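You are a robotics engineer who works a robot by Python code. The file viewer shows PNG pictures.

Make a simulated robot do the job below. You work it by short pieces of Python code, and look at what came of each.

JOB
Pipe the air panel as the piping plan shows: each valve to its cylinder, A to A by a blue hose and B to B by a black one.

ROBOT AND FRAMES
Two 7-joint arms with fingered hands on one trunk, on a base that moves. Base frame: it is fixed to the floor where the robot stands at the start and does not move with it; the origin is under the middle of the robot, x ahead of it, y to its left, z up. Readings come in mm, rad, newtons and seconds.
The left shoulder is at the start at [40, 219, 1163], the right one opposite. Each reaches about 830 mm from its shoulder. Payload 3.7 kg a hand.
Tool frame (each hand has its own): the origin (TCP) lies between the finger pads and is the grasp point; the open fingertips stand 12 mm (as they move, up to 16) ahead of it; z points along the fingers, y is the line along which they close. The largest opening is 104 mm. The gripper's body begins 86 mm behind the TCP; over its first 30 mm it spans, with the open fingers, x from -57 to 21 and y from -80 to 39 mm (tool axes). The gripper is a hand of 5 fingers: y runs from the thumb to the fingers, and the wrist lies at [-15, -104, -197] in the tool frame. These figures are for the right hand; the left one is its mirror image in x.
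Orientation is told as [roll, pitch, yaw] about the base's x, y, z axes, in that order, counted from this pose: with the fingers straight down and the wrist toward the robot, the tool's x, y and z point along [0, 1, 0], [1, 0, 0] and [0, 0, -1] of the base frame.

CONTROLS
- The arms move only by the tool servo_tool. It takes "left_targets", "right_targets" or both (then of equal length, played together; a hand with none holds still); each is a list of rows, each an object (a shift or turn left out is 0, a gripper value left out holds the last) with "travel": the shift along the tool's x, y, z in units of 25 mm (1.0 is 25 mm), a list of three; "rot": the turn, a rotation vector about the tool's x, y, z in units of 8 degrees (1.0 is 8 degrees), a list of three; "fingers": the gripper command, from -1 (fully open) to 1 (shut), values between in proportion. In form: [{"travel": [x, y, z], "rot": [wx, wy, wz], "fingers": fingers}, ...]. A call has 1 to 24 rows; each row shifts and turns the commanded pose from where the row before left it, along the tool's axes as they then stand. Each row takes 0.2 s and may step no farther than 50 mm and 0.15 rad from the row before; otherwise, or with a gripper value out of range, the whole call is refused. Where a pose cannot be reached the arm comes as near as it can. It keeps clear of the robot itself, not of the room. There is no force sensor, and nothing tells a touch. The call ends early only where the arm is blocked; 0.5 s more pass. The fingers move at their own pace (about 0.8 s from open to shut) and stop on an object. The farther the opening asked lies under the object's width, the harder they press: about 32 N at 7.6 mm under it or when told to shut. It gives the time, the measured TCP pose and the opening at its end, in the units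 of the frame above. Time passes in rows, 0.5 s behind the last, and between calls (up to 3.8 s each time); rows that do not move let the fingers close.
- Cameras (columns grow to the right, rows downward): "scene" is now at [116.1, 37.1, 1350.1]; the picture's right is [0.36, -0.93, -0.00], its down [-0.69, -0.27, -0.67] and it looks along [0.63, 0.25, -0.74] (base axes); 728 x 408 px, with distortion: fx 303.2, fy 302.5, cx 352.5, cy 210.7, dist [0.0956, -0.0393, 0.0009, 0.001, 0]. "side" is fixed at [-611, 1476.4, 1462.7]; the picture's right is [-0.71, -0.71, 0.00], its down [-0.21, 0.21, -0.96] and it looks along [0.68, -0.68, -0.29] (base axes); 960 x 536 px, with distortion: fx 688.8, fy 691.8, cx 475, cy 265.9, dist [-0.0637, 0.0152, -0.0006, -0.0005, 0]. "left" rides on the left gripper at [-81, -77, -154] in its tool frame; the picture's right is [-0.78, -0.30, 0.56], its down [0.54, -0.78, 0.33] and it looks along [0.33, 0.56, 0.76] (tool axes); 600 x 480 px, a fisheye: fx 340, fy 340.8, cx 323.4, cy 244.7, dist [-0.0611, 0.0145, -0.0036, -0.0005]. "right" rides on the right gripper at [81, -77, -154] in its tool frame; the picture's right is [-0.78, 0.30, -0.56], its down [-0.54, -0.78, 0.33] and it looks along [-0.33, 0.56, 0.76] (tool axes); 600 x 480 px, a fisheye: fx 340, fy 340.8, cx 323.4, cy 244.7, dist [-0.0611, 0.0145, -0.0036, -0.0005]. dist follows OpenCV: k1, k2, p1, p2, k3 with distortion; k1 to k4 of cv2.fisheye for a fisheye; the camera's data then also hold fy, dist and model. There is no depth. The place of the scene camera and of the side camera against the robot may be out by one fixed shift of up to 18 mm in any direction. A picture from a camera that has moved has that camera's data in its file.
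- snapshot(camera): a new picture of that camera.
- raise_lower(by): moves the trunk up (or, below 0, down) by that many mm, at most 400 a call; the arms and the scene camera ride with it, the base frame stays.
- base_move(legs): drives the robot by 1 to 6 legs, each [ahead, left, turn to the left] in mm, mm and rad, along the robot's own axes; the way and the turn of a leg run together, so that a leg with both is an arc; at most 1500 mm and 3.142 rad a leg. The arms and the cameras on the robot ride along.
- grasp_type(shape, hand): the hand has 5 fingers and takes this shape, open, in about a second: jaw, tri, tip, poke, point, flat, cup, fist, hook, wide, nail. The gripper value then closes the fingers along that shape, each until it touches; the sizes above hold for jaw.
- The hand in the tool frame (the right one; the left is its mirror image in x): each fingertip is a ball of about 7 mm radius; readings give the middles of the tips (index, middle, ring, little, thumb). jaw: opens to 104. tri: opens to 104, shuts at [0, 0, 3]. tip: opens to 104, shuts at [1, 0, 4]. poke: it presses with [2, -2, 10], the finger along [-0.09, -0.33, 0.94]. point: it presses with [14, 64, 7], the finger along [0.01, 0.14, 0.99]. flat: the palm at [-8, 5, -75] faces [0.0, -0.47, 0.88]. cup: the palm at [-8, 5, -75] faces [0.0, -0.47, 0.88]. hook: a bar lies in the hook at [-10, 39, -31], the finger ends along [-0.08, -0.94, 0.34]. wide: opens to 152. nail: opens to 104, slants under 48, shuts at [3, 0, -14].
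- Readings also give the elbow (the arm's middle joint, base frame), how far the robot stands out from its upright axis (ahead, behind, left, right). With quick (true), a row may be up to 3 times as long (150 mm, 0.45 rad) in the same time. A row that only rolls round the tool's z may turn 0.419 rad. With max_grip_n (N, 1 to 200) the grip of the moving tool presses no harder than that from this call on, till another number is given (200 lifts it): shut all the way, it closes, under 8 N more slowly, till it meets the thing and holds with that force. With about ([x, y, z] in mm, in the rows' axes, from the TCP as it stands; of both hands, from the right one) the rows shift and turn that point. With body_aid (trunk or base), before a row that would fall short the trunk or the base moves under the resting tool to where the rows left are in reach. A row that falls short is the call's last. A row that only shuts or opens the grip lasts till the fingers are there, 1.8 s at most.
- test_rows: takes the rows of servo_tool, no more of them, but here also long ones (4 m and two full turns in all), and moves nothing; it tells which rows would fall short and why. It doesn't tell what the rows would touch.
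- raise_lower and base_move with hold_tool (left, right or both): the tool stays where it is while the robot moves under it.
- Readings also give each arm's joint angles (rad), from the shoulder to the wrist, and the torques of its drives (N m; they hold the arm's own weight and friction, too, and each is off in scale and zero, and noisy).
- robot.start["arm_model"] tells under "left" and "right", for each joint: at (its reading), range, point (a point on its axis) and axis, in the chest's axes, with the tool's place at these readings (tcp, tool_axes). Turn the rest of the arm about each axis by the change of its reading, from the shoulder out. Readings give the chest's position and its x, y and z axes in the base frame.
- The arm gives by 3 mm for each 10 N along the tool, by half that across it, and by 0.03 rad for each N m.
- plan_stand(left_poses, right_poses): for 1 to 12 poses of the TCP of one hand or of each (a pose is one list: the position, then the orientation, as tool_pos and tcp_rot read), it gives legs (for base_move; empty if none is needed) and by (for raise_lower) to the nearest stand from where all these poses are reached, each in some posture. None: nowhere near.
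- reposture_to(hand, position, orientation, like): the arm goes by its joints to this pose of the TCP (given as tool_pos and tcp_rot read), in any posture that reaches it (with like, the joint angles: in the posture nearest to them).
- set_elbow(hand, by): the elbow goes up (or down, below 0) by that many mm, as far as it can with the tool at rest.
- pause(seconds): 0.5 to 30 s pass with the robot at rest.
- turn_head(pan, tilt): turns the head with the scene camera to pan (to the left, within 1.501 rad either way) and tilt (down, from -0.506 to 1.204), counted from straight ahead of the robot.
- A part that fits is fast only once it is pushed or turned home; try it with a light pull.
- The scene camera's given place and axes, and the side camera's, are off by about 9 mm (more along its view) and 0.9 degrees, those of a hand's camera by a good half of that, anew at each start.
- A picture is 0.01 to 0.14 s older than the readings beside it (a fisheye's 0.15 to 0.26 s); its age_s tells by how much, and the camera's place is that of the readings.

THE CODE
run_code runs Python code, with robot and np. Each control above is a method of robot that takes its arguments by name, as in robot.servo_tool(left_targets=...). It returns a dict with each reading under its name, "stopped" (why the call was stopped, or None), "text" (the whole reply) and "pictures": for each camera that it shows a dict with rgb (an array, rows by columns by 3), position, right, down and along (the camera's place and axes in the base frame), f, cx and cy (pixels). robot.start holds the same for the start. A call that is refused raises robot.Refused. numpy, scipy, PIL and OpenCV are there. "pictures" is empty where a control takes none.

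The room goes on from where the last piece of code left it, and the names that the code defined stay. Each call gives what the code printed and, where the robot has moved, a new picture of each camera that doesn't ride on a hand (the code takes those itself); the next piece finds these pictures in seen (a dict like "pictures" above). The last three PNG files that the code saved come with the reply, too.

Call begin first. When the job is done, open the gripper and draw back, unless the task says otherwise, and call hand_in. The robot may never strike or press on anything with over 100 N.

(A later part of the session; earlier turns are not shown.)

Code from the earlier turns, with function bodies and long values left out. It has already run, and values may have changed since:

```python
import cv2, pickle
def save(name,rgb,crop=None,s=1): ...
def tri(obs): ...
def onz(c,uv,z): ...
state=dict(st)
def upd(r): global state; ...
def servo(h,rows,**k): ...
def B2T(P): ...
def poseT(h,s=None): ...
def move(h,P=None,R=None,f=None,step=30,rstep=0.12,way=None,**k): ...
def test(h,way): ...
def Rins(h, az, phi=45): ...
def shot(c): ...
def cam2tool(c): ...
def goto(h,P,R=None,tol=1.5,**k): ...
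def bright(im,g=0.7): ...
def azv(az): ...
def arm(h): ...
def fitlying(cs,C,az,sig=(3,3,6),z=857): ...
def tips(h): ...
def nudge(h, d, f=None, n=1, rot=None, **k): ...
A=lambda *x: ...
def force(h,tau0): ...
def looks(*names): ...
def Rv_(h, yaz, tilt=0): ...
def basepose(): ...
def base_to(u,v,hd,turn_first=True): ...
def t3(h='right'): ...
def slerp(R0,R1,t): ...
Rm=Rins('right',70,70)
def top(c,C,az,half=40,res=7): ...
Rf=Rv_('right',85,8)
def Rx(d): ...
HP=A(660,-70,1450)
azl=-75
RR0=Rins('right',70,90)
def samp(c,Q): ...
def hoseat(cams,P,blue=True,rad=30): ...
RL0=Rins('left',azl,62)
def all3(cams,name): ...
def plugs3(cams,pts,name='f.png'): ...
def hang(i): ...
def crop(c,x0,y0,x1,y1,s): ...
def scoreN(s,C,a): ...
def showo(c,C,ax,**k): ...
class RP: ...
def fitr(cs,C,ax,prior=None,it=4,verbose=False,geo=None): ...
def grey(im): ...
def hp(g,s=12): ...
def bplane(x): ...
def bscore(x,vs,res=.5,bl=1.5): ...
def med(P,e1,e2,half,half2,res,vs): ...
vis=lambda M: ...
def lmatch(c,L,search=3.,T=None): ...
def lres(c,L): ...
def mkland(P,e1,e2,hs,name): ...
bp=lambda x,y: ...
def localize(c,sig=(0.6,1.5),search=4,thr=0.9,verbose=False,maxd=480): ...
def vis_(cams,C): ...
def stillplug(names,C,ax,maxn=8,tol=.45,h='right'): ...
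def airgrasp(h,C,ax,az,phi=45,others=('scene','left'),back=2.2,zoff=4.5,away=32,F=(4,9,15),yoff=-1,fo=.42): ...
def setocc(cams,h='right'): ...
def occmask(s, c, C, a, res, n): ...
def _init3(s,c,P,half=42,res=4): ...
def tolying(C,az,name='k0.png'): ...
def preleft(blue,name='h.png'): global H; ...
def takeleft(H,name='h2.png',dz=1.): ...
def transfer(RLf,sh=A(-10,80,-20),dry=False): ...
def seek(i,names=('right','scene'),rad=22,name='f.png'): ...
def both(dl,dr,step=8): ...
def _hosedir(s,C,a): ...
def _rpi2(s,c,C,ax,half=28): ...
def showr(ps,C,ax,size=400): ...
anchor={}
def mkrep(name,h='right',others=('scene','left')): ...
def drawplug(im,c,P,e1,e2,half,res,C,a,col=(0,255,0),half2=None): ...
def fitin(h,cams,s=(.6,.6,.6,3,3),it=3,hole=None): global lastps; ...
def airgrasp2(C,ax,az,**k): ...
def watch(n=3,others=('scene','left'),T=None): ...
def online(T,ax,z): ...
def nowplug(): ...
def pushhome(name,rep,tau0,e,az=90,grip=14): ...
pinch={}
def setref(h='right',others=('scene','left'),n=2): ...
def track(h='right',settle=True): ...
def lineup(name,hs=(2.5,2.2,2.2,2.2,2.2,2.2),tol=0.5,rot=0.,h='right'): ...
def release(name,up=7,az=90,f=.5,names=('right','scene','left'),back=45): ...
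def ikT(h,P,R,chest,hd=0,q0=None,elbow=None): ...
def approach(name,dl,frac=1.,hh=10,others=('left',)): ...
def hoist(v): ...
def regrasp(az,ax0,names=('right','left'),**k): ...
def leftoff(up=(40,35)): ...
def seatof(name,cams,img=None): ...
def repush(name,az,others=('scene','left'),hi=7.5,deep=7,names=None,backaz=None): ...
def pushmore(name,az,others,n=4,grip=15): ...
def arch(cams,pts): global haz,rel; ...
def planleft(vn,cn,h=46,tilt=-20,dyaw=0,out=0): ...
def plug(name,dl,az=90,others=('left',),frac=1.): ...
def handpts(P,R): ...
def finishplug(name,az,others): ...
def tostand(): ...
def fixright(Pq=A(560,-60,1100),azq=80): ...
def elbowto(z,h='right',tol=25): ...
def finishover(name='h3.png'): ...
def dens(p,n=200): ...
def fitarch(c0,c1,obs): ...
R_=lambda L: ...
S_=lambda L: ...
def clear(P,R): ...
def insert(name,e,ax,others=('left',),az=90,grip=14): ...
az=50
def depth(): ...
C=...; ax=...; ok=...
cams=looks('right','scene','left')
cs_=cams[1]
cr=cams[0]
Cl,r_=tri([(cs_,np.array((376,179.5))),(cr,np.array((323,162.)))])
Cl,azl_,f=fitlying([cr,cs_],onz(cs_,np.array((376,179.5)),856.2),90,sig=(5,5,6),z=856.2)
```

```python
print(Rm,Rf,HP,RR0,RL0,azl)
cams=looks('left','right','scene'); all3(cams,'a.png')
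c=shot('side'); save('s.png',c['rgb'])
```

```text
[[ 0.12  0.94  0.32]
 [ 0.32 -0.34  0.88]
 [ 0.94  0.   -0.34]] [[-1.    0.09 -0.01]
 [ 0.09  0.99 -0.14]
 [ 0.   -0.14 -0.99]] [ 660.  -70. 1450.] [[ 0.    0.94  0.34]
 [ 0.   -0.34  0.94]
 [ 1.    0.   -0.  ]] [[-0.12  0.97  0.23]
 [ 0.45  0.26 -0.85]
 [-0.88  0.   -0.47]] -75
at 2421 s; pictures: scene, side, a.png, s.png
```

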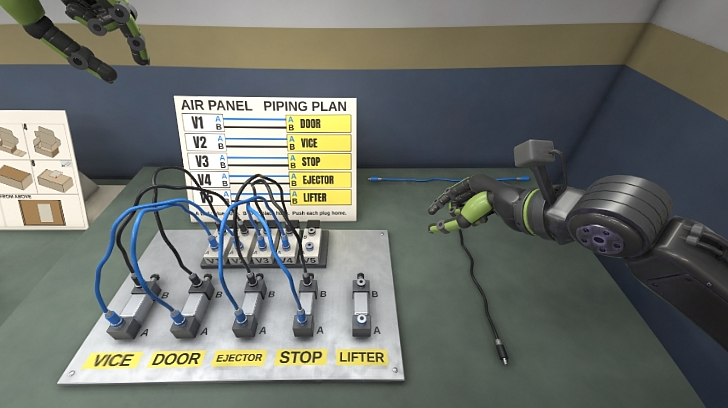

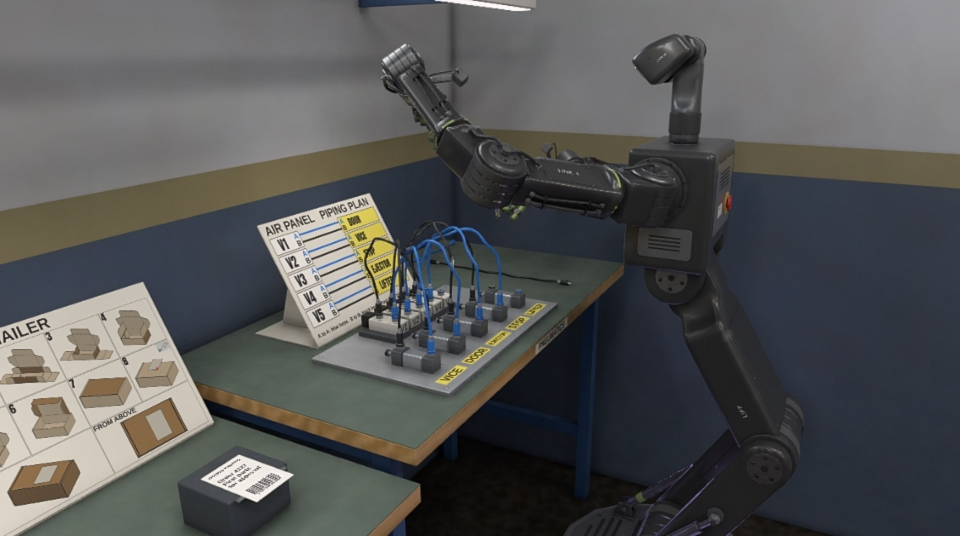

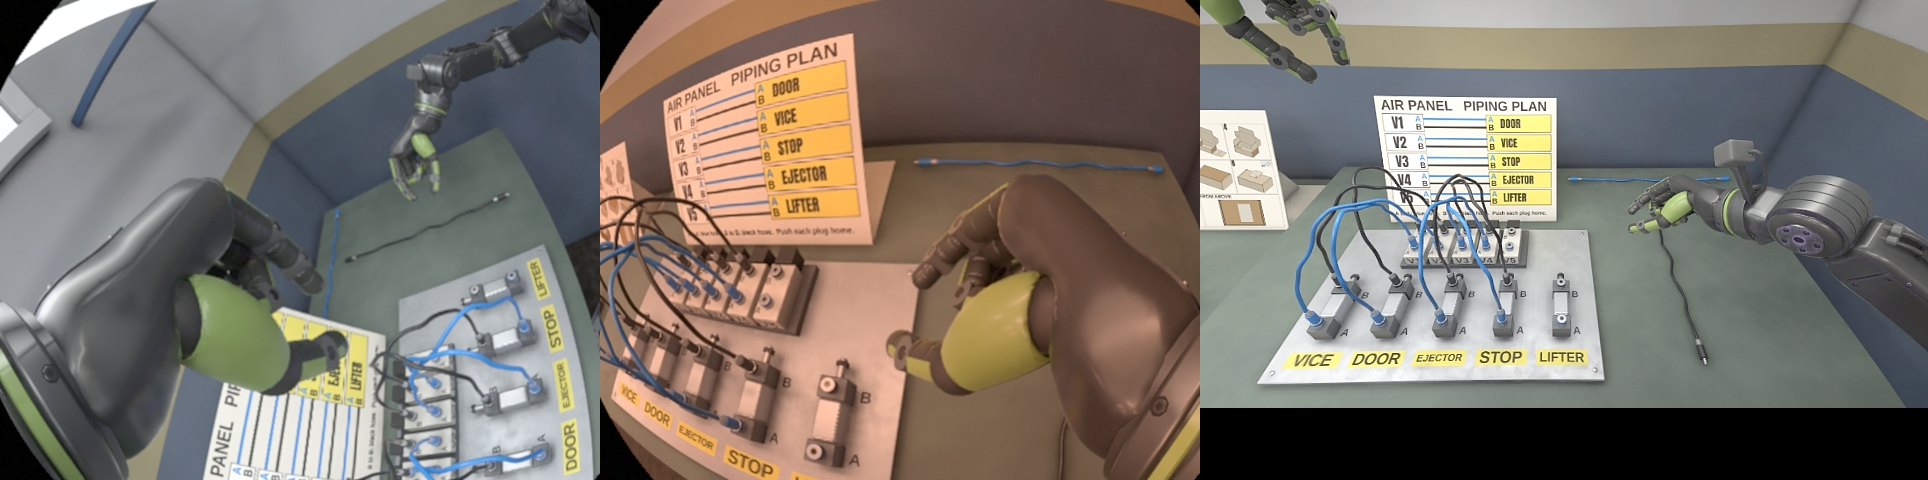

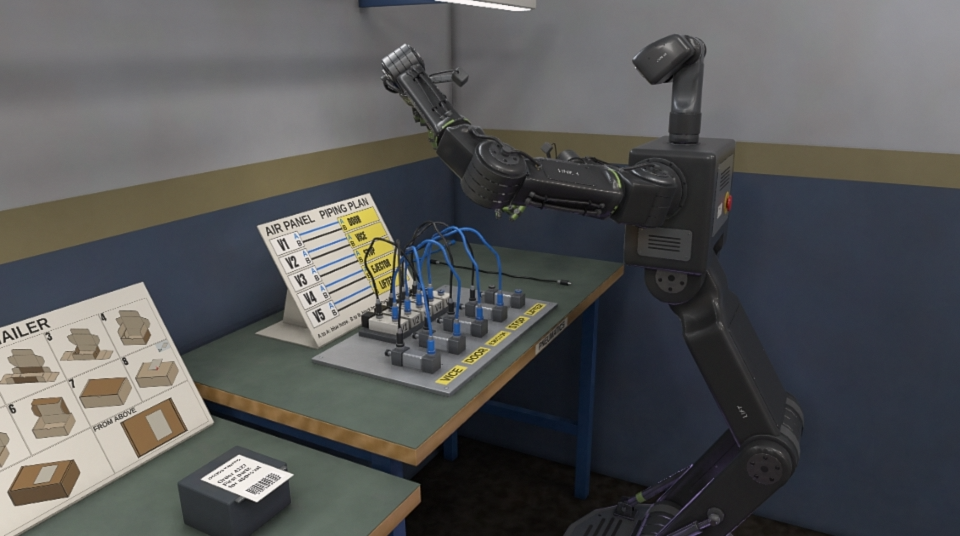

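```python
print(state['stands out'])
move('left',A(540,330,1340),Rv_('left',-75,-20),step=20); arm('left')
R=Rv_('right',30,-14)
way=[(A(630,-110,1100),slerp(poseT('right')[1],R,.5)),(A(680,-150,1100),R)]
print(test('right',way))
```

```text
[547.0, 301.0, 537.0, 556.0]
miss left [ 2.47 -4.66  0.4 ] 0.2
left q [ 1.99  1.05 -1.21  1.49  2.38 -1.48 -0.54] elbow [ 313.53  593.88 1294.7 ] tcp [ 537.53  334.66 1339.6 ] w 23.3
every row is in reach
right fingertips at the last pose, as now bent (base frame): [[709.0, 71.0, 1101.0], [691.0, 39.0, 1144.0], [699.0, 25.0, 1151.0], [705.0, 15.0, 1158.0], [681.0, 42.0, 1092.0]]
at 2423 s; pictures: scene, side
```

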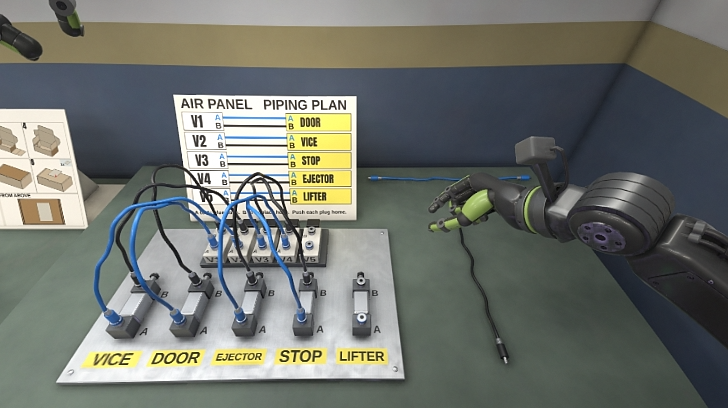

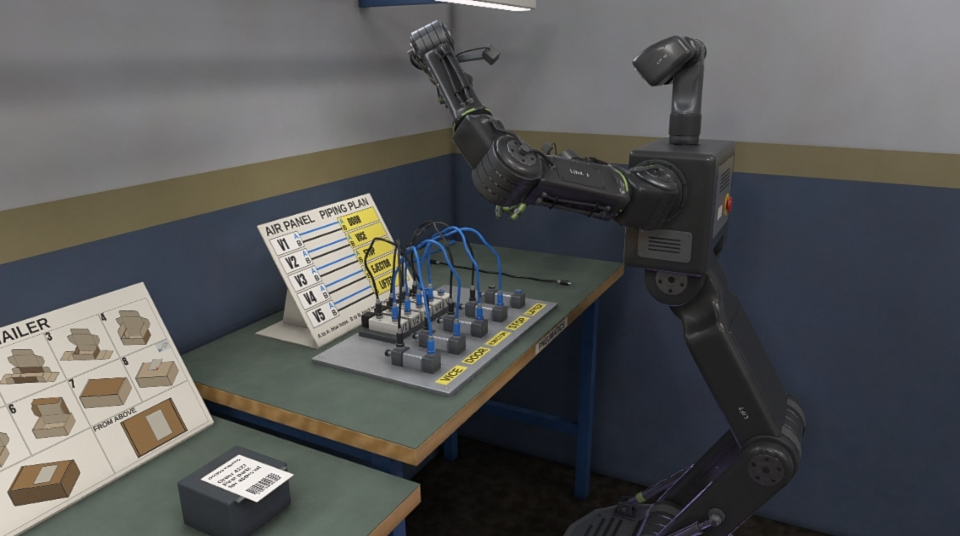

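```python
move('right',way=way); arm('right')
upd(robot.raise_lower(by=-80)); print(state['chest'] if 'chest' in state else [k for k in state])
base_to(215,190,0); arm('right'); arm('left')
```

```text
right q [ 1.08  1.   -0.72  1.75  1.31 -1.13  0.07] elbow [ 322.48 -370.47 1144.1 ] tcp [ 680.96 -150.47 1100.2 ] w 26.1
['stopped', 'text', 'time', 'left_tool_pos', 'left_tcp_rot', 'left_grip_width', 'left_shape', 'left_fingertips', 'left_joint angles', 'left_joint torques', 'left_elbow', 'right_tool_pos', 'right_tcp_rot', 'right_grip_width', 'right_shape', 'right_fingertips', 'right_joint angles', 'right_joint torques', 'right_elbow', 'trunk travel left (down, up)', 'robot x, y, heading', 'stands out', 'chest position', 'chest axes', 'head pan, tilt', 'pictures', 'arm_model', "right joints allow a turn about the tool's z of", "left joints allow a turn about the tool's z of", 'left hand out of reach, approached as far as the arm can', 'right hand out of reach, approached as far as the arm can']
base (array([ 216.69,  191.62, 1135.7 ]), np.float64(0.21183396682518268)) [605.0, 360.0, 554.0, 557.0]
right q [ 1.09  1.01 -0.75  1.75  1.32 -1.12  0.07] elbow [ 423.07 -288.39 1067.8 ] tcp [ 779.31  -66.14 1021.  ] w 26.1
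left q [ 1.98  1.05 -1.2   1.5   2.38 -1.48 -0.53] elbow [ 410.29  675.04 1214.8 ] tcp [ 633.75  416.09 1259.6 ] w 23.3
at 2429 s; pictures: scene, side
```

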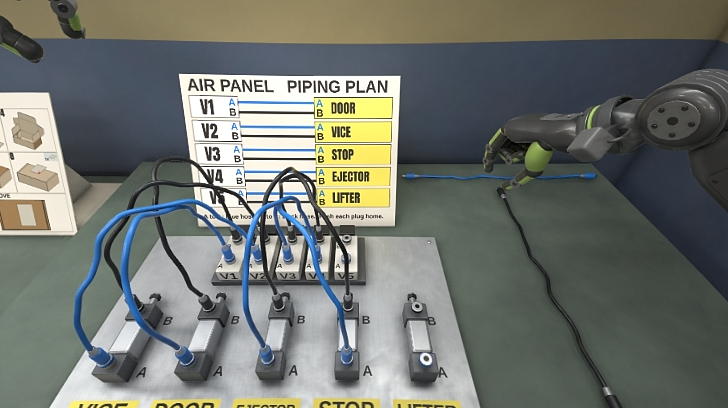

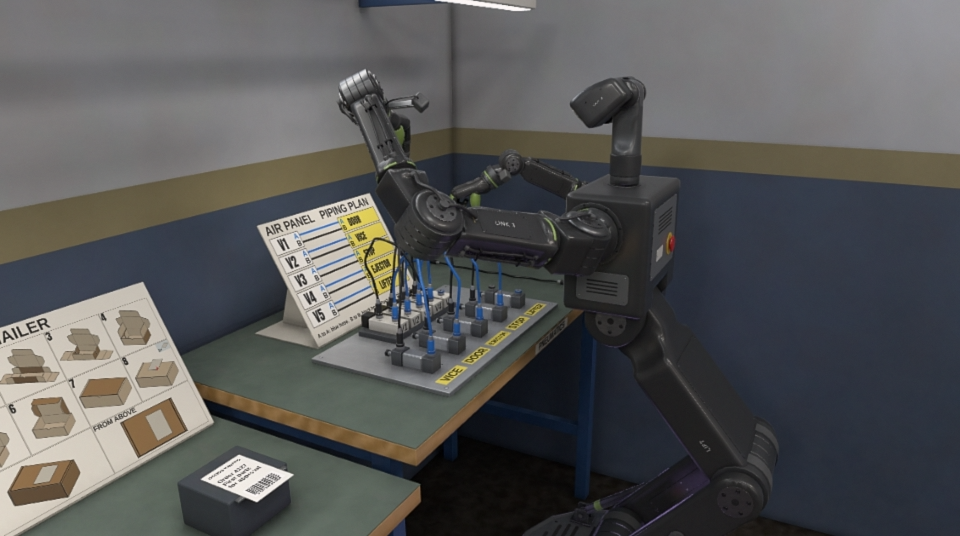

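```python
c0,h0=basepose()
for du in (0,28,40):
  for dz in (0,-30,30):
    out=[]
    for (P,yaz,t) in ((A(1001,30,861),20,0),(A(1001,30,861),30,0),(A(1001,30,861),30,-6),(A(1001,30,864),20,-14),(A(960,0,861),35,0),(A(940,0,861),45,0)):
        q,e,el=ikT('right',P,Rv_('right',yaz,t),c0+A(du,0,dz)); out.append((e,round(q[3],2),round(q[5],2)))
    print(du,dz,out)
print(robot.start['arm_model']['right'])
upd(robot.grasp_type(shape='tri',hand='right')); servo('right',[{'fingers':.55},{},{}],max_grip_n=4)
print(test('right',[(A(900,-30,960),Rv_('right',30,-14)),(A(960,0,920),Rv_('right',30,-10))]))
```

```text
0 0 [(np.float64(26.2), np.float64(0.13), np.float64(-0.75)), (np.float64(31.0), np.float64(0.13), np.float64(-0.79)), (np.float64(23.5), np.float64(0.13), np.float64(-0.74)), (np.float64(6.1), np.float64(0.13), np.float64(-0.6)), (np.float64(12.0), np.float64(0.13), np.float64(-0.94)), (np.float64(9.0), np.float64(0.13), np.float64(-1.04))]
0 -30 [(np.float64(23.8), np.float64(0.13), np.float64(-0.8)), (np.float64(28.6), np.float64(0.13), np.float64(-0.83)), (np.float64(20.8), np.float64(0.13), np.float64(-0.78)), (np.float64(3.1), np.float64(0.13), np.float64(-0.66)), (np.float64(10.3), np.float64(0.13), np.float64(-0.99)), (np.float64(7.4), np.float64(0.13), np.float64(-1.08))]
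0 30 [(np.float64(29.7), np.float64(0.13), np.float64(-0.69)), (np.float64(34.4), np.float64(0.13), np.float64(-0.73)), (np.float64(27.2), np.float64(0.13), np.float64(-0.68)), (np.float64(10.2), np.float64(0.13), np.float64(-0.54)), (np.float64(14.7), np.float64(0.13), np.float64(-0.88)), (np.float64(11.4), np.float64(0.13), np.float64(-0.99))]
28 0 [(np.float64(10.3), np.float64(0.13), np.float64(-0.83)), (np.float64(15.3), np.float64(0.13), np.float64(-0.87)), (np.float64(7.5), np.float64(0.13), np.float64(-0.81)), (np.float64(0.0), np.float64(0.62), np.float64(-0.68)), (np.float64(0.0), np.float64(0.36), np.float64(-1.01)), (np.float64(0.0), np.float64(0.48), np.float64(-1.1))]
28 -30 [(np.float64(8.4), np.float64(0.13), np.float64(-0.89)), (np.float64(13.4), np.float64(0.13), np.float64(-0.91)), (np.float64(5.4), np.float64(0.13), np.float64(-0.86)), (np.float64(0.0), np.float64(0.68), np.float64(-0.74)), (np.float64(0.0), np.float64(0.44), np.float64(-1.06)), (np.float64(0.0), np.float64(0.53), np.float64(-1.14))]
28 30 [(np.float64(13.2), np.float64(0.13), np.float64(-0.77)), (np.float64(18.2), np.float64(0.13), np.float64(-0.81)), (np.float64(10.6), np.float64(0.13), np.float64(-0.75)), (np.float64(0.0), np.float64(0.53), np.float64(-0.61)), (np.float64(0.3), np.float64(0.16), np.float64(-0.96)), (np.float64(0.0), np.float64(0.38), np.float64(-1.06))]
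40 0 [(np.float64(3.9), np.float64(0.13), np.float64(-0.87)), (np.float64(9.0), np.float64(0.13), np.float64(-0.9)), (np.float64(1.0), np.float64(0.14), np.float64(-0.85)), (np.float64(0.0), np.float64(0.76), np.float64(-0.7)), (np.float64(0.0), np.float64(0.59), np.float64(-1.02)), (np.float64(0.0), np.float64(0.66), np.float64(-1.1))]
40 -30 [(np.float64(2.2), np.float64(0.14), np.float64(-0.92)), (np.float64(7.2), np.float64(0.13), np.float64(-0.95)), (np.float64(0.0), np.float64(0.29), np.float64(-0.9)), (np.float64(0.0), np.float64(0.81), np.float64(-0.76)), (np.float64(0.0), np.float64(0.63), np.float64(-1.08)), (np.float64(0.0), np.float64(0.7), np.float64(-1.13))]
40 30 [(np.float64(6.5), np.float64(0.13), np.float64(-0.81)), (np.float64(11.6), np.float64(0.13), np.float64(-0.84)), (np.float64(3.9), np.float64(0.13), np.float64(-0.78)), (np.float64(0.0), np.float64(0.69), np.float64(-0.64)), (np.float64(0.0), np.float64(0.51), np.float64(-0.98)), (np.float64(0.0), np.float64(0.59), np.float64(-1.06))]
{'at': [1.47463, 0.74019, -0.96517, 2.04046, 1.11404, -1.8394, 1.07181], 'range': [[-1.15192, 2.96706], [-0.40143, 2.56563], [-2.56563, 2.56563], [0.03491, 2.51327], [-2.86234, 2.86234], [-2.00713, 2.00713], [-3.00197, 3.00197]], 'point': [[37.6, -151.3, 0.6], [37.6, -219.8, 0.5], [107.5, -284.0, -6.1], [282.8, -421.6, -11.3], [320.8, -348.8, 38.1], [362.1, -180.3, 135.9], [395.3, -180.3, 92.0]], 'axis': [[0.0, -1.0, -0.0006], [-0.0939, 0.0006, -0.9956], [0.7351, -0.6744, -0.0697], [-0.305, -0.4208, 0.8543], [0.2072, 0.8462, 0.4909], [0.6996, -0.4789, 0.5302], [0.6043, 0.0007, -0.7968]], 'slides': [False, False, False, False, False, False, False], 'tcp': [467.2, -165.2, -61.0], 'tool_axes': [[-0.0001, 1.0, 0.0007], [1.0, 0.0001, 0.0031], [0.0031, 0.0007, -1.0]]}
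every row is in reach
right fingertips at the last pose, as now bent (base frame): [[925.0, 301.0, 920.0], [938.0, 289.0, 920.0], [925.0, 252.0, 973.0], [932.0, 243.0, 980.0], [905.0, 267.0, 914.0]]
at 2432 s; pictures: scene, side
```

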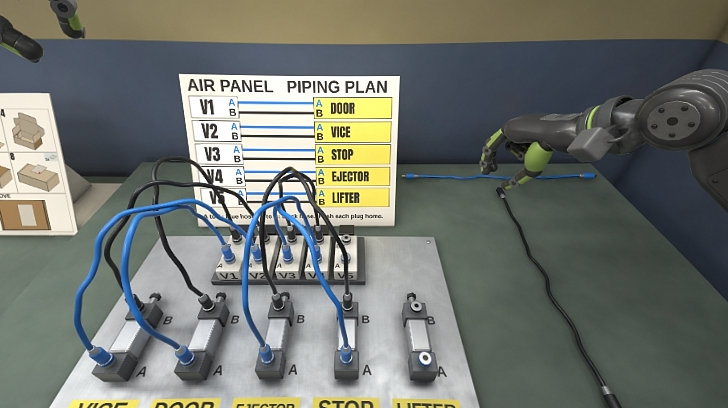

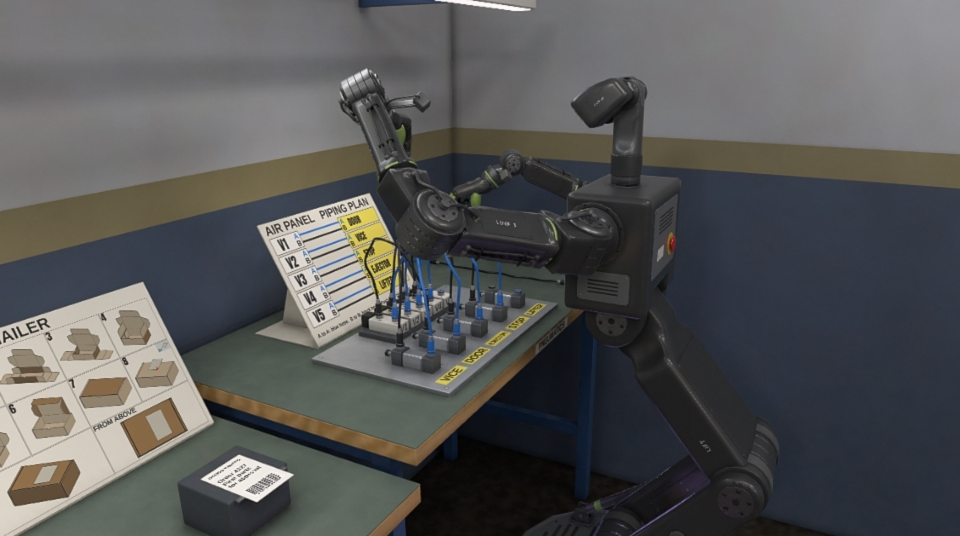

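```python
base_to(247,190,0)
move('right',way=[(A(900,-40,960),Rv_('right',25,-14)),(A(975,-5,915),Rv_('right',22,-14))],step=20); arm('right')
cams=looks('right','scene','left')
Cl=A(1001,30,856.2)
for az0 in (80,90,100):
    print(fitlying(cams[:1],Cl,az0,sig=(6,8,6),z=856.2))
Cb,azb,s_=fitlying(cams[:1],Cl,90,sig=(6,8,6),z=856.2)
all3(cams,'a.png'); save('b.png',np.hstack([top(c,Cb,azb,60,5) for c in cams[:2]]))
```

```text
base (array([ 248.38,  190.61, 1137.2 ]), np.float64(0.21183396682518268)) [617.0, 359.0, 554.0, 557.0]
miss right [ 1.35 -1.58 -2.5 ] 0.4
right q [ 1.19  0.46 -0.89  0.97  1.04 -0.88 -0.06] elbow [ 558.43 -158.6  1040.6 ] tcp [973.65  -3.42 917.5 ] w 22.5
(array([1000.68,   30.19,  856.2 ]), np.float64(90.37009415402215), np.float64(92.48452544663756))
(array([1000.69,   30.19,  856.2 ]), np.float64(90.42165596066133), np.float64(92.50205365143877))
(array([1000.68,   30.19,  856.2 ]), np.float64(90.37159752490831), np.float64(92.49546199271148))
at 2437 s; pictures: scene, side, a.png, b.png
```

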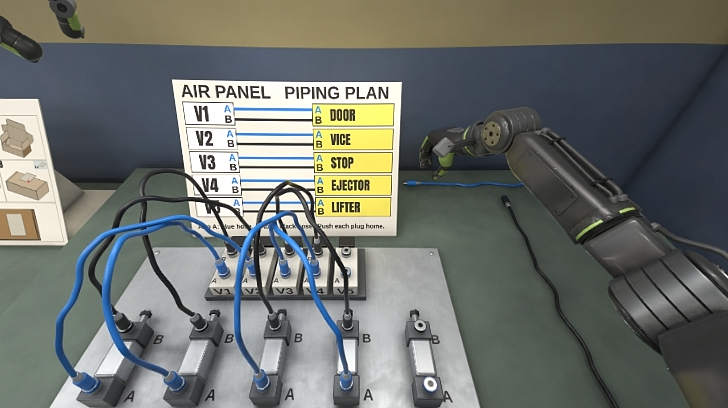

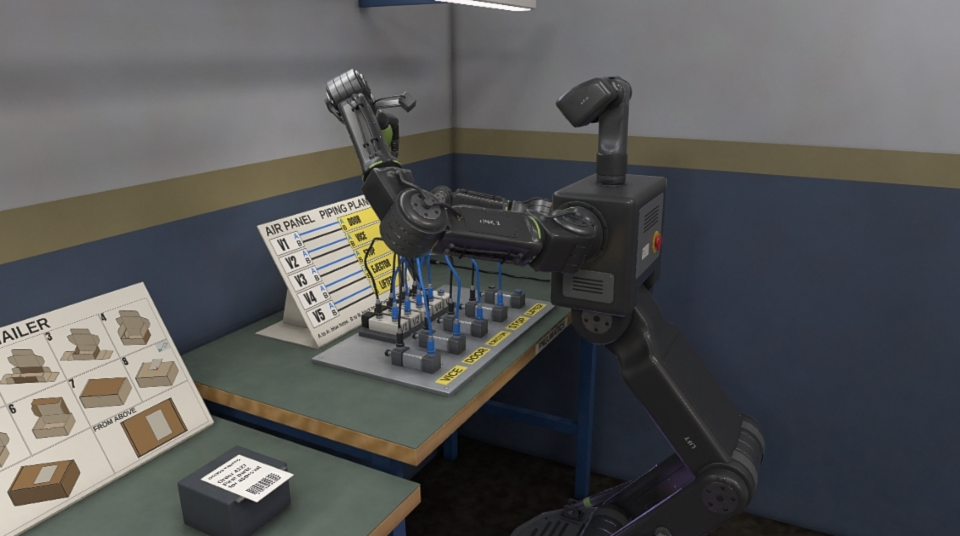

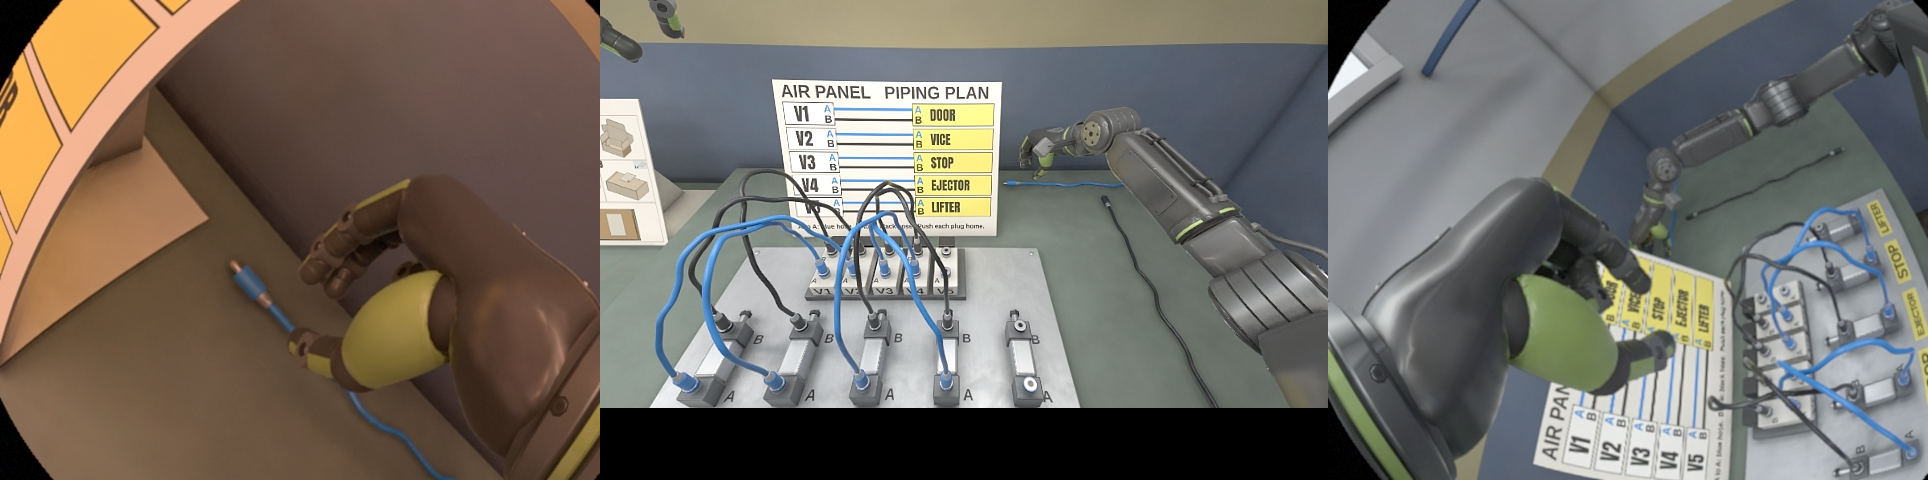

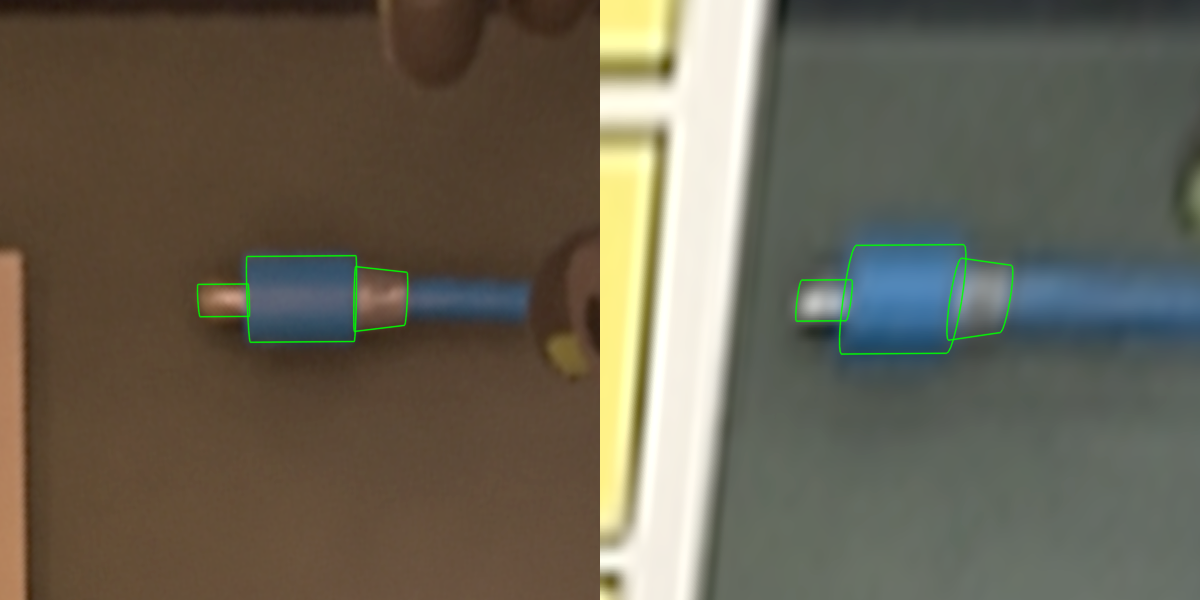

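```python
R=Rv_('right',24,-12); G=A(Cb[0],Cb[1]-2.5,863.5)
print(test('right',[(G+A(0,0,18),R),(G,R)])[:300])
goto('right',G+A(0,0,18),R,step=12,tol=1.0); arm('right')
cams=looks('right','scene'); P,Rr=cam2tool(cams[0]); Pm=poseT('right')[0]
C1,az1,s_=fitlying(cams[:1],Cb,azb,sig=(1.5,1.5,3),z=856.2); print(C1,az1,s_,P-Pm, 'cam',P+Rr@A(81,-77,-154))
print((Rr@np.array(state['right_fingertips']).T).T+P)
save('a.png',np.hstack([bright(cams[0]['rgb']),cv2.resize(crop(cams[1],340,70,560,246,3),(600,480)),top(cams[0],C1,az1,40,6)]))
```

```text
every row is in reach
right fingertips at the last pose, as now bent (base frame): [[959.0, 337.0, 863.0], [971.0, 323.0, 863.0], [953.0, 286.0, 915.0], [958.0, 276.0, 922.0], [936.0, 305.0, 856.0]]
right q [ 1.25  0.26 -0.87  0.6   1.11 -0.79 -0.28] elbow [ 583.56  -93.5  1051.8 ] tcp [999.96  28.28 880.6 ] w 22.5
[1001.88   30.18  856.2 ] 90.73651492128033 81.88226348802998 [ 0.81 -0.12  0.09] cam [ 870.43   58.66 1015.92]
[[1014.17   44.76  880.4 ]
 [1021.72   27.54  880.63]
 [ 993.94   -2.75  932.9 ]
 [ 996.75  -13.45  939.86]
 [ 983.48   20.27  873.38]]
at 2440 s; pictures: scene, side, a.png
```

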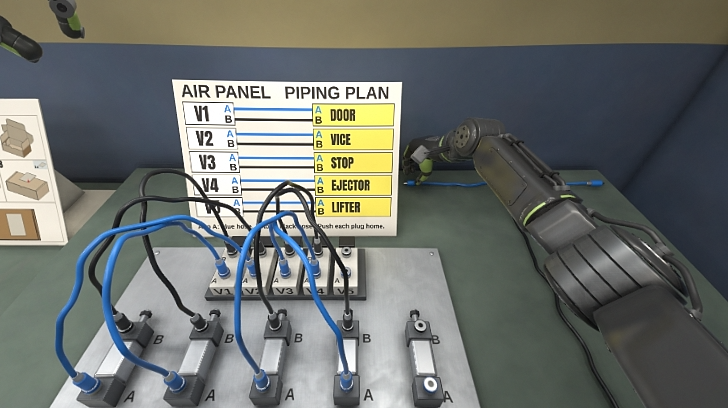

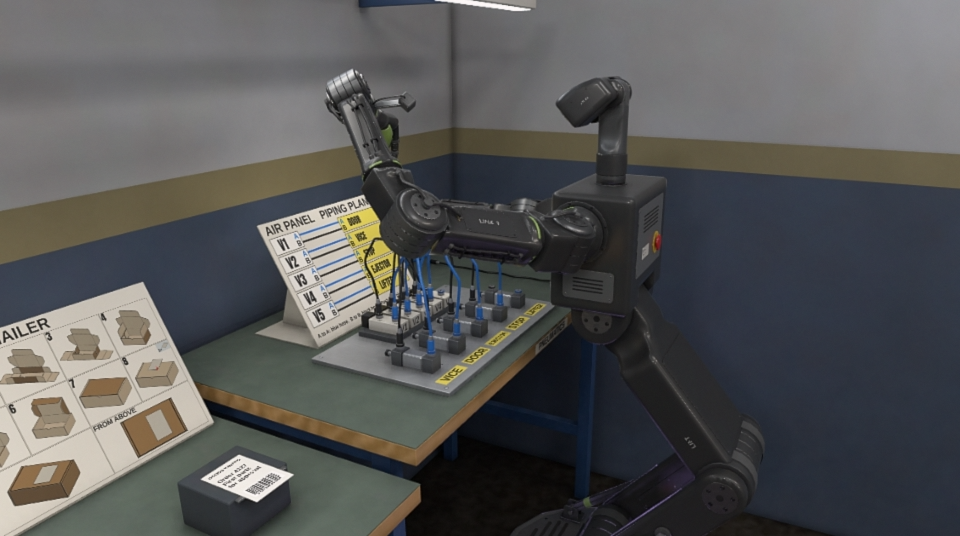

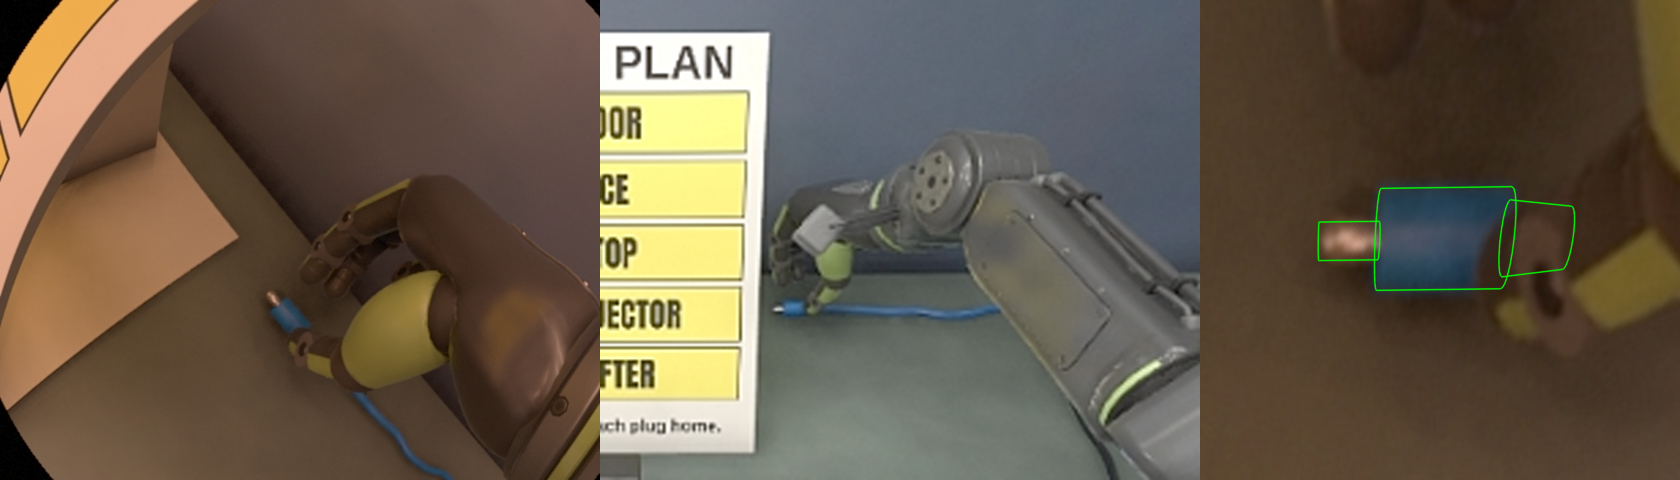

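```python
tau0=np.array(state['right_joint torques'])
nudge('right',A(2.2,-1.2,-16.3),n=4); cams=looks('right'); P,Rr=cam2tool(cams[0]); print(P,poseT('right')[0],t3(),force('right',tau0))
print((Rr@np.array(state['right_fingertips']).T).T+P)
ims=[top(cams[0],C1,az1,30,6)]
for Fo in (3,7):
    servo('right',[{'fingers':1}],max_grip_n=Fo); print(Fo,t3(),state['right_grip_width']); cams=looks('right'); ims.append(top(cams[0],C1,az1,30,6))
P,Rr=cam2tool(cams[0]); print((Rr@np.array(state['right_fingertips']).T).T+P)
save('a.png',np.hstack(ims))
```

```text
[1003.75   26.08  866.85] [1002.66   25.46  867.7 ] [  9.7  18.6   4.1  -9.1  18.6   3.8   0.1 -20.    3.3] [ 0.98  0.76 -2.92]
[[1017.24   42.66  866.67]
 [1024.79   25.44  866.9 ]
 [ 997.01   -4.88  919.15]
 [ 999.82  -15.58  926.1 ]
 [ 986.41   18.54  859.54]]
3 [  9.3  12.8   5.4  -9.3   7.3   3.5   0.2 -15.6   2.6] 10.9
7 [  8.9  12.    3.6  -9.3   7.3   3.5   0.  -14.1   3.2] 7.5
[[1011.66   39.09  864.55]
 [1013.56   19.92  864.04]
 [ 997.31   -5.18  924.33]
 [ 999.67  -15.53  931.02]
 [ 991.84   20.59  859.52]]
at 2445 s; pictures: scene, side, a.png
```

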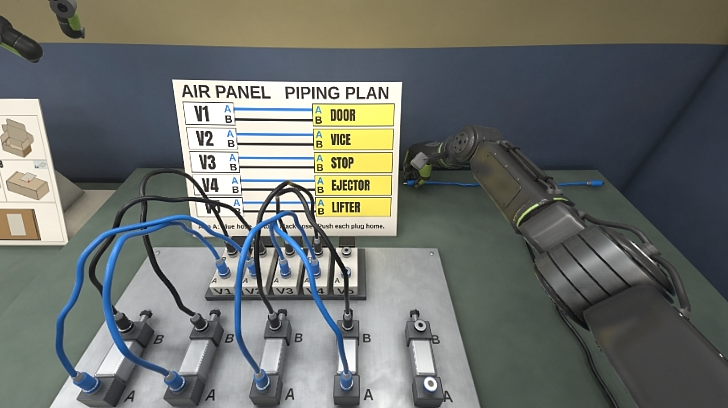

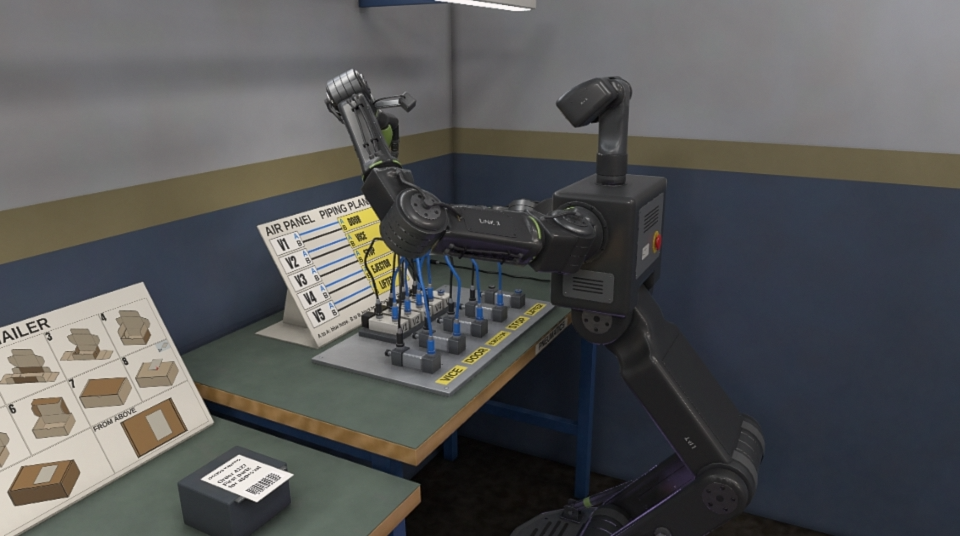

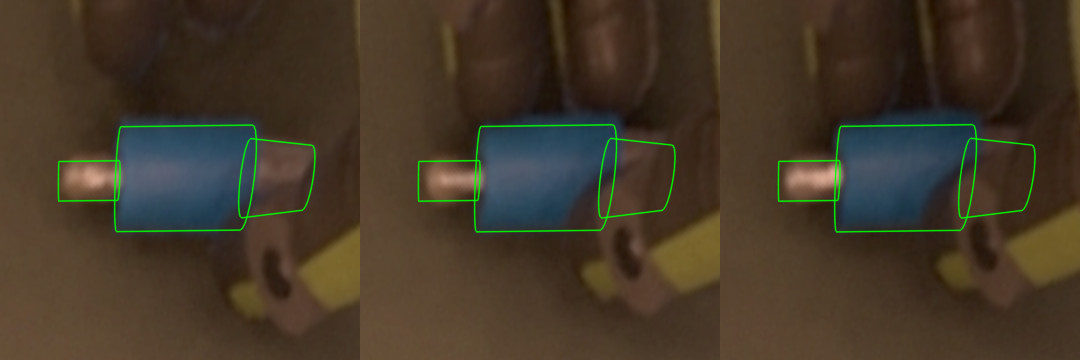

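```python
servo('right',[{'fingers':.6},{},{}],max_grip_n=4); print(t3())
nudge('right',A(0,1,-3),n=2); cams=looks('right'); P,Rr=cam2tool(cams[0]); print(P,poseT('right')[0],t3(),force('right',tau0))
print(((Rr@np.array(state['right_fingertips']).T).T+P)[[0,1,4]])
ims=[top(cams[0],C1,az1,30,6)]
for Fo in (4,8):
    servo('right',[{'fingers':1}],max_grip_n=Fo); print(Fo,t3(),state['right_grip_width']); cams=looks('right'); ims.append(top(cams[0],C1,az1,30,6))
P,Rr=cam2tool(cams[0]); print(((Rr@np.array(state['right_fingertips']).T).T+P)[[0,1,4]])
nudge('right',A(-10,0,5),n=3); cams=looks('right'); print(t3(),poseT('right')[0]); ims.append(top(cams[0],C1+A(-10,0,5),az1,30,6))
save('a.png',np.hstack(ims))
```

```text
[  8.   18.1   5.1  -9.3  12.4   2.9   0.7 -19.    1.4]
[1003.8    27.17  866.12] [1003.36   27.76  866.5 ] [  8.   18.1   5.1  -9.3  12.4   2.9   0.1 -20.1   2.7] [-1.86  0.84 -5.78]
[[1017.72   42.07  864.85]
 [1019.2    23.81  865.81]
 [ 986.26   19.53  859.36]]
4 [  8.8   9.1   3.9  -8.9   5.3   4.4   0.1 -15.4   2.9] 5.0
8 [  9.    9.2   4.3  -8.9   5.3   4.4   0.2 -14.9   4.2] 4.9
[[1008.87   39.2   863.85]
 [1012.61   21.29  862.91]
 [ 990.81   21.64  858.97]]
[  8.2   6.7   2.3  -8.6   4.8   3.4  -0.1 -12.8   2.7] [993.93  27.71 869.7 ]
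at 2452 s; pictures: scene, side, a.png
```

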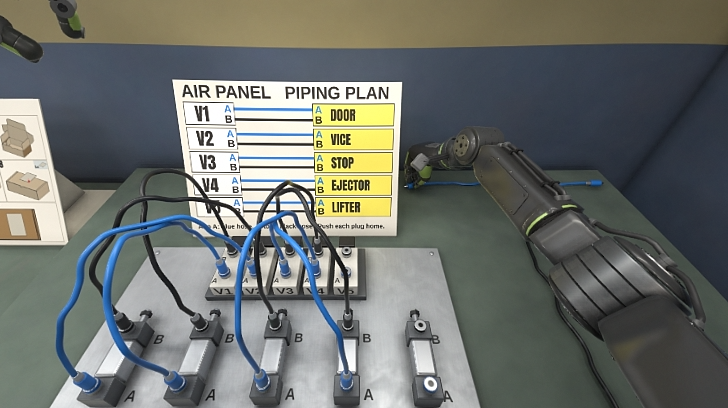

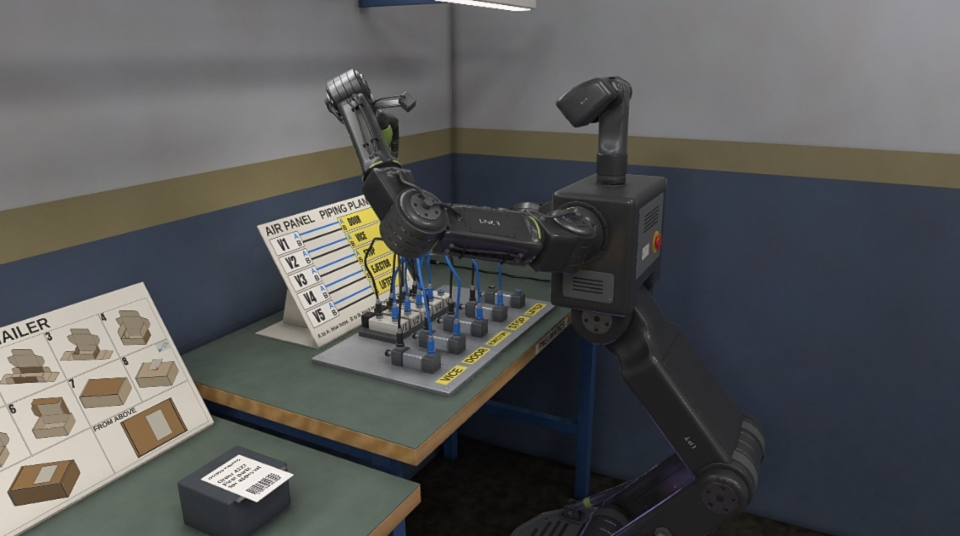

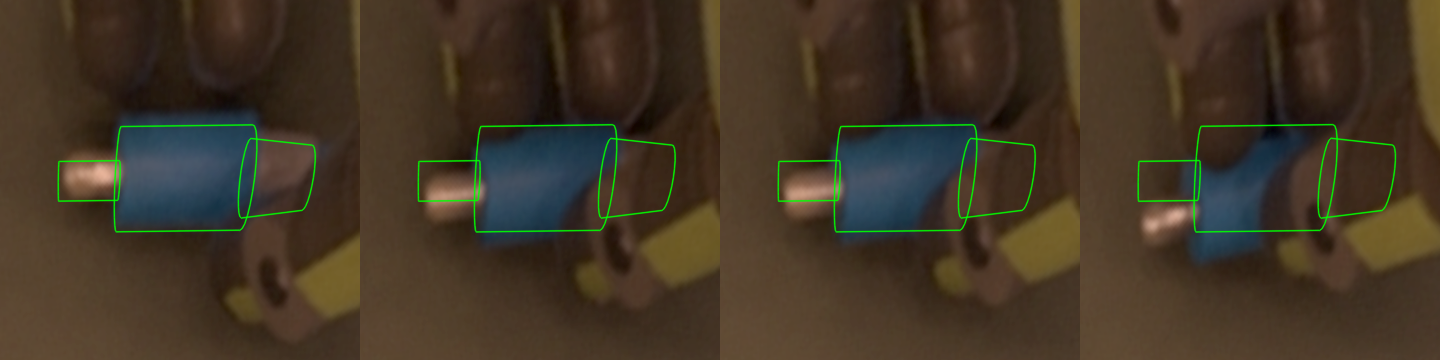

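```python
servo('right',[{'fingers':.5},{},{}],max_grip_n=4); print(t3())
nudge('right',A(0,-2,16),n=3); cams=looks('right','scene'); P,Rr=cam2tool(cams[0]); print(P,poseT('right')[0],t3())
C1,az1,s_=fitlying(cams[:1],A(992,30,856.2),100,sig=(4,3,8),z=856.2); print(C1,az1,s_)
save('a.png',np.hstack([top(c,C1,az1,50,6) for c in cams]))
c0,h0=basepose()
for yaz,t in ((24,0),(24,-4),(28,-4),(28,-6),(24,-6)):
    R=Rv_('right',yaz,t); print(yaz,t,ikT('right',A(C1[0],C1[1],861),R,c0)[:2],A(C1[0],C1[1],861)+R@A(81,-77,-154))
```

```text
[  9.   20.7   4.2  -9.1  20.1   4.5   0.  -20.8   2.9]
[993.29  25.65 882.37] [993.63  26.03 881.4 ] [  9.   20.7   4.2  -9.1  20.1   4.5   0.  -20.8   2.9]
[991.87  31.05 856.2 ] 96.97933585193937 85.80646376340651
24 0 (array([ 1.4 ,  0.05, -0.98,  0.13,  1.24, -0.85, -0.46]), np.float64(6.0)) [ 888.58   73.73 1015.  ]
24 -4 (array([ 1.37,  0.07, -0.87,  0.17,  1.18, -0.82, -0.49]), np.float64(0.2)) [ 878.94   69.44 1009.25]
28 -4 (array([ 1.39,  0.07, -0.93,  0.14,  1.31, -0.83, -0.61]), np.float64(2.6)) [ 876.54   61.47 1009.25]
28 -6 (array([ 1.35,  0.09, -0.84,  0.2 ,  1.23, -0.83, -0.6 ]), np.float64(0.1)) [ 872.02   59.06 1006.11]
24 -6 (array([ 1.31,  0.16, -0.97,  0.39,  1.21, -0.81, -0.36]), np.float64(0.0)) [ 874.26   67.36 1006.11]
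at 2455 s; pictures: scene, side, a.png
```

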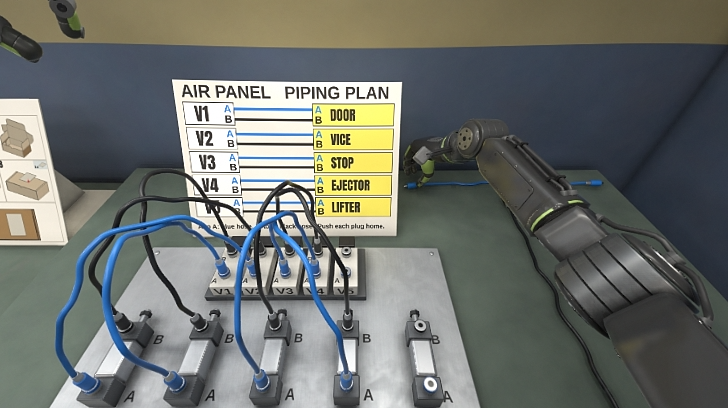

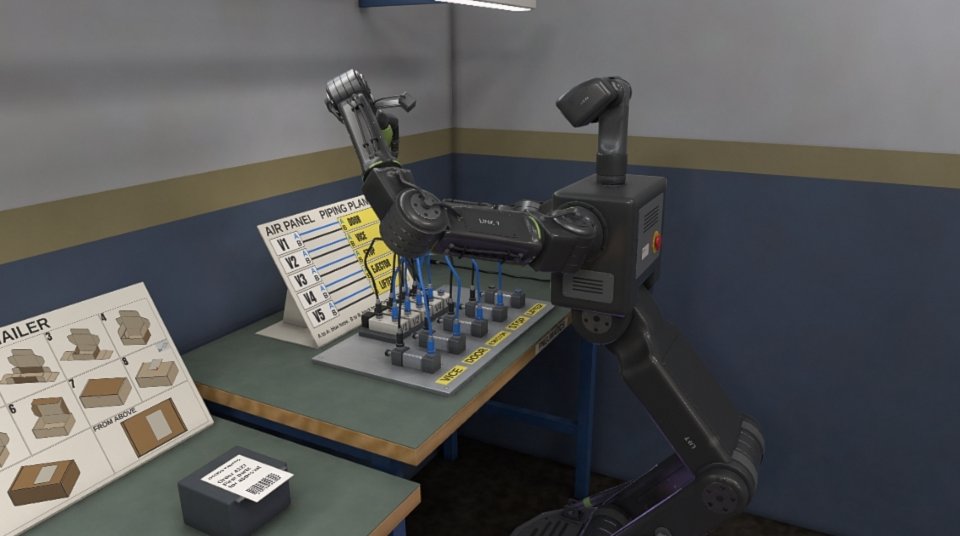

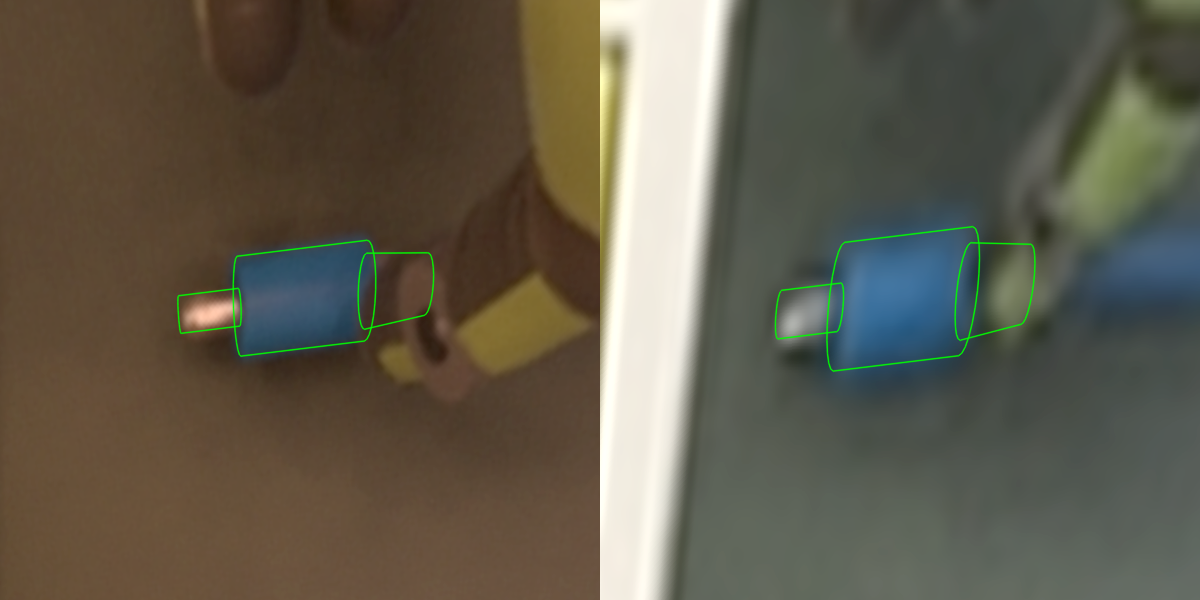

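```python
R=Rv_('right',26,-7); G=A(C1[0],C1[1],0)-2*azv(az1)
goto('right',G+A(0,0,878),R,step=10,tol=1.0); cams=looks('right'); P,Rr=cam2tool(cams[0]); Pm=poseT('right')[0]; print(P,Pm); arm('right')
tau0=np.array(state['right_joint torques'])
nudge('right',A(*(G-P)[:2],863.5-Pm[2]),n=4); cams=looks('right'); P,Rr=cam2tool(cams[0]); print(P,poseT('right')[0],t3(),force('right',tau0))
ims=[top(cams[0],C1,az1,30,6)]
servo('right',[{'fingers':.74},{},{}],max_grip_n=3); print(t3()); cams=looks('right'); ims.append(top(cams[0],C1,az1,30,6))
P,Rr=cam2tool(cams[0]); print(((Rr@np.array(state['right_fingertips']).T).T+P)[[0,1,4]])
Pm=poseT('right')[0]
move('right',A(Pm[0]-22,Pm[1]-2,863),Rv_('right',31,-3),step=5); cams=looks('right'); print(t3(),poseT('right')[0],force('right',tau0)); ims.append(top(cams[0],C1+A(-22,-2,0),az1+5,30,6))
save('a.png',np.hstack(ims))
```

```text
miss right [2.17 1.39 3.1 ] 0.2
[989.89  27.93 876.67] [990.29  28.1  876.9 ]
right q [ 1.28  0.23 -0.87  0.54  1.12 -0.88 -0.34] elbow [ 588.44  -86.1  1058.6 ] tcp [990.29  28.1  876.9 ] w 26.2
[993.64  27.35 865.27] [993.84  27.74 865.3 ] [  9.   20.7   4.2  -9.1  20.1   4.5   0.  -20.8   2.9] [ 1.42  0.34 -3.64]
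[  7.9  14.4   3.5  -8.7  11.    2.7   0.6 -12.9   2.6]
[[1002.28   43.15  860.84]
 [1007.76   25.58  862.01]
 [ 981.92   22.56  858.56]]
[  9.5  13.6   4.2  -9.6  11.7   3.4   0.  -14.3   2.8] [970.65  26.47 863.2 ] [-1.29 -0.57 -0.54]
at 2463 s; pictures: scene, side, a.png
```

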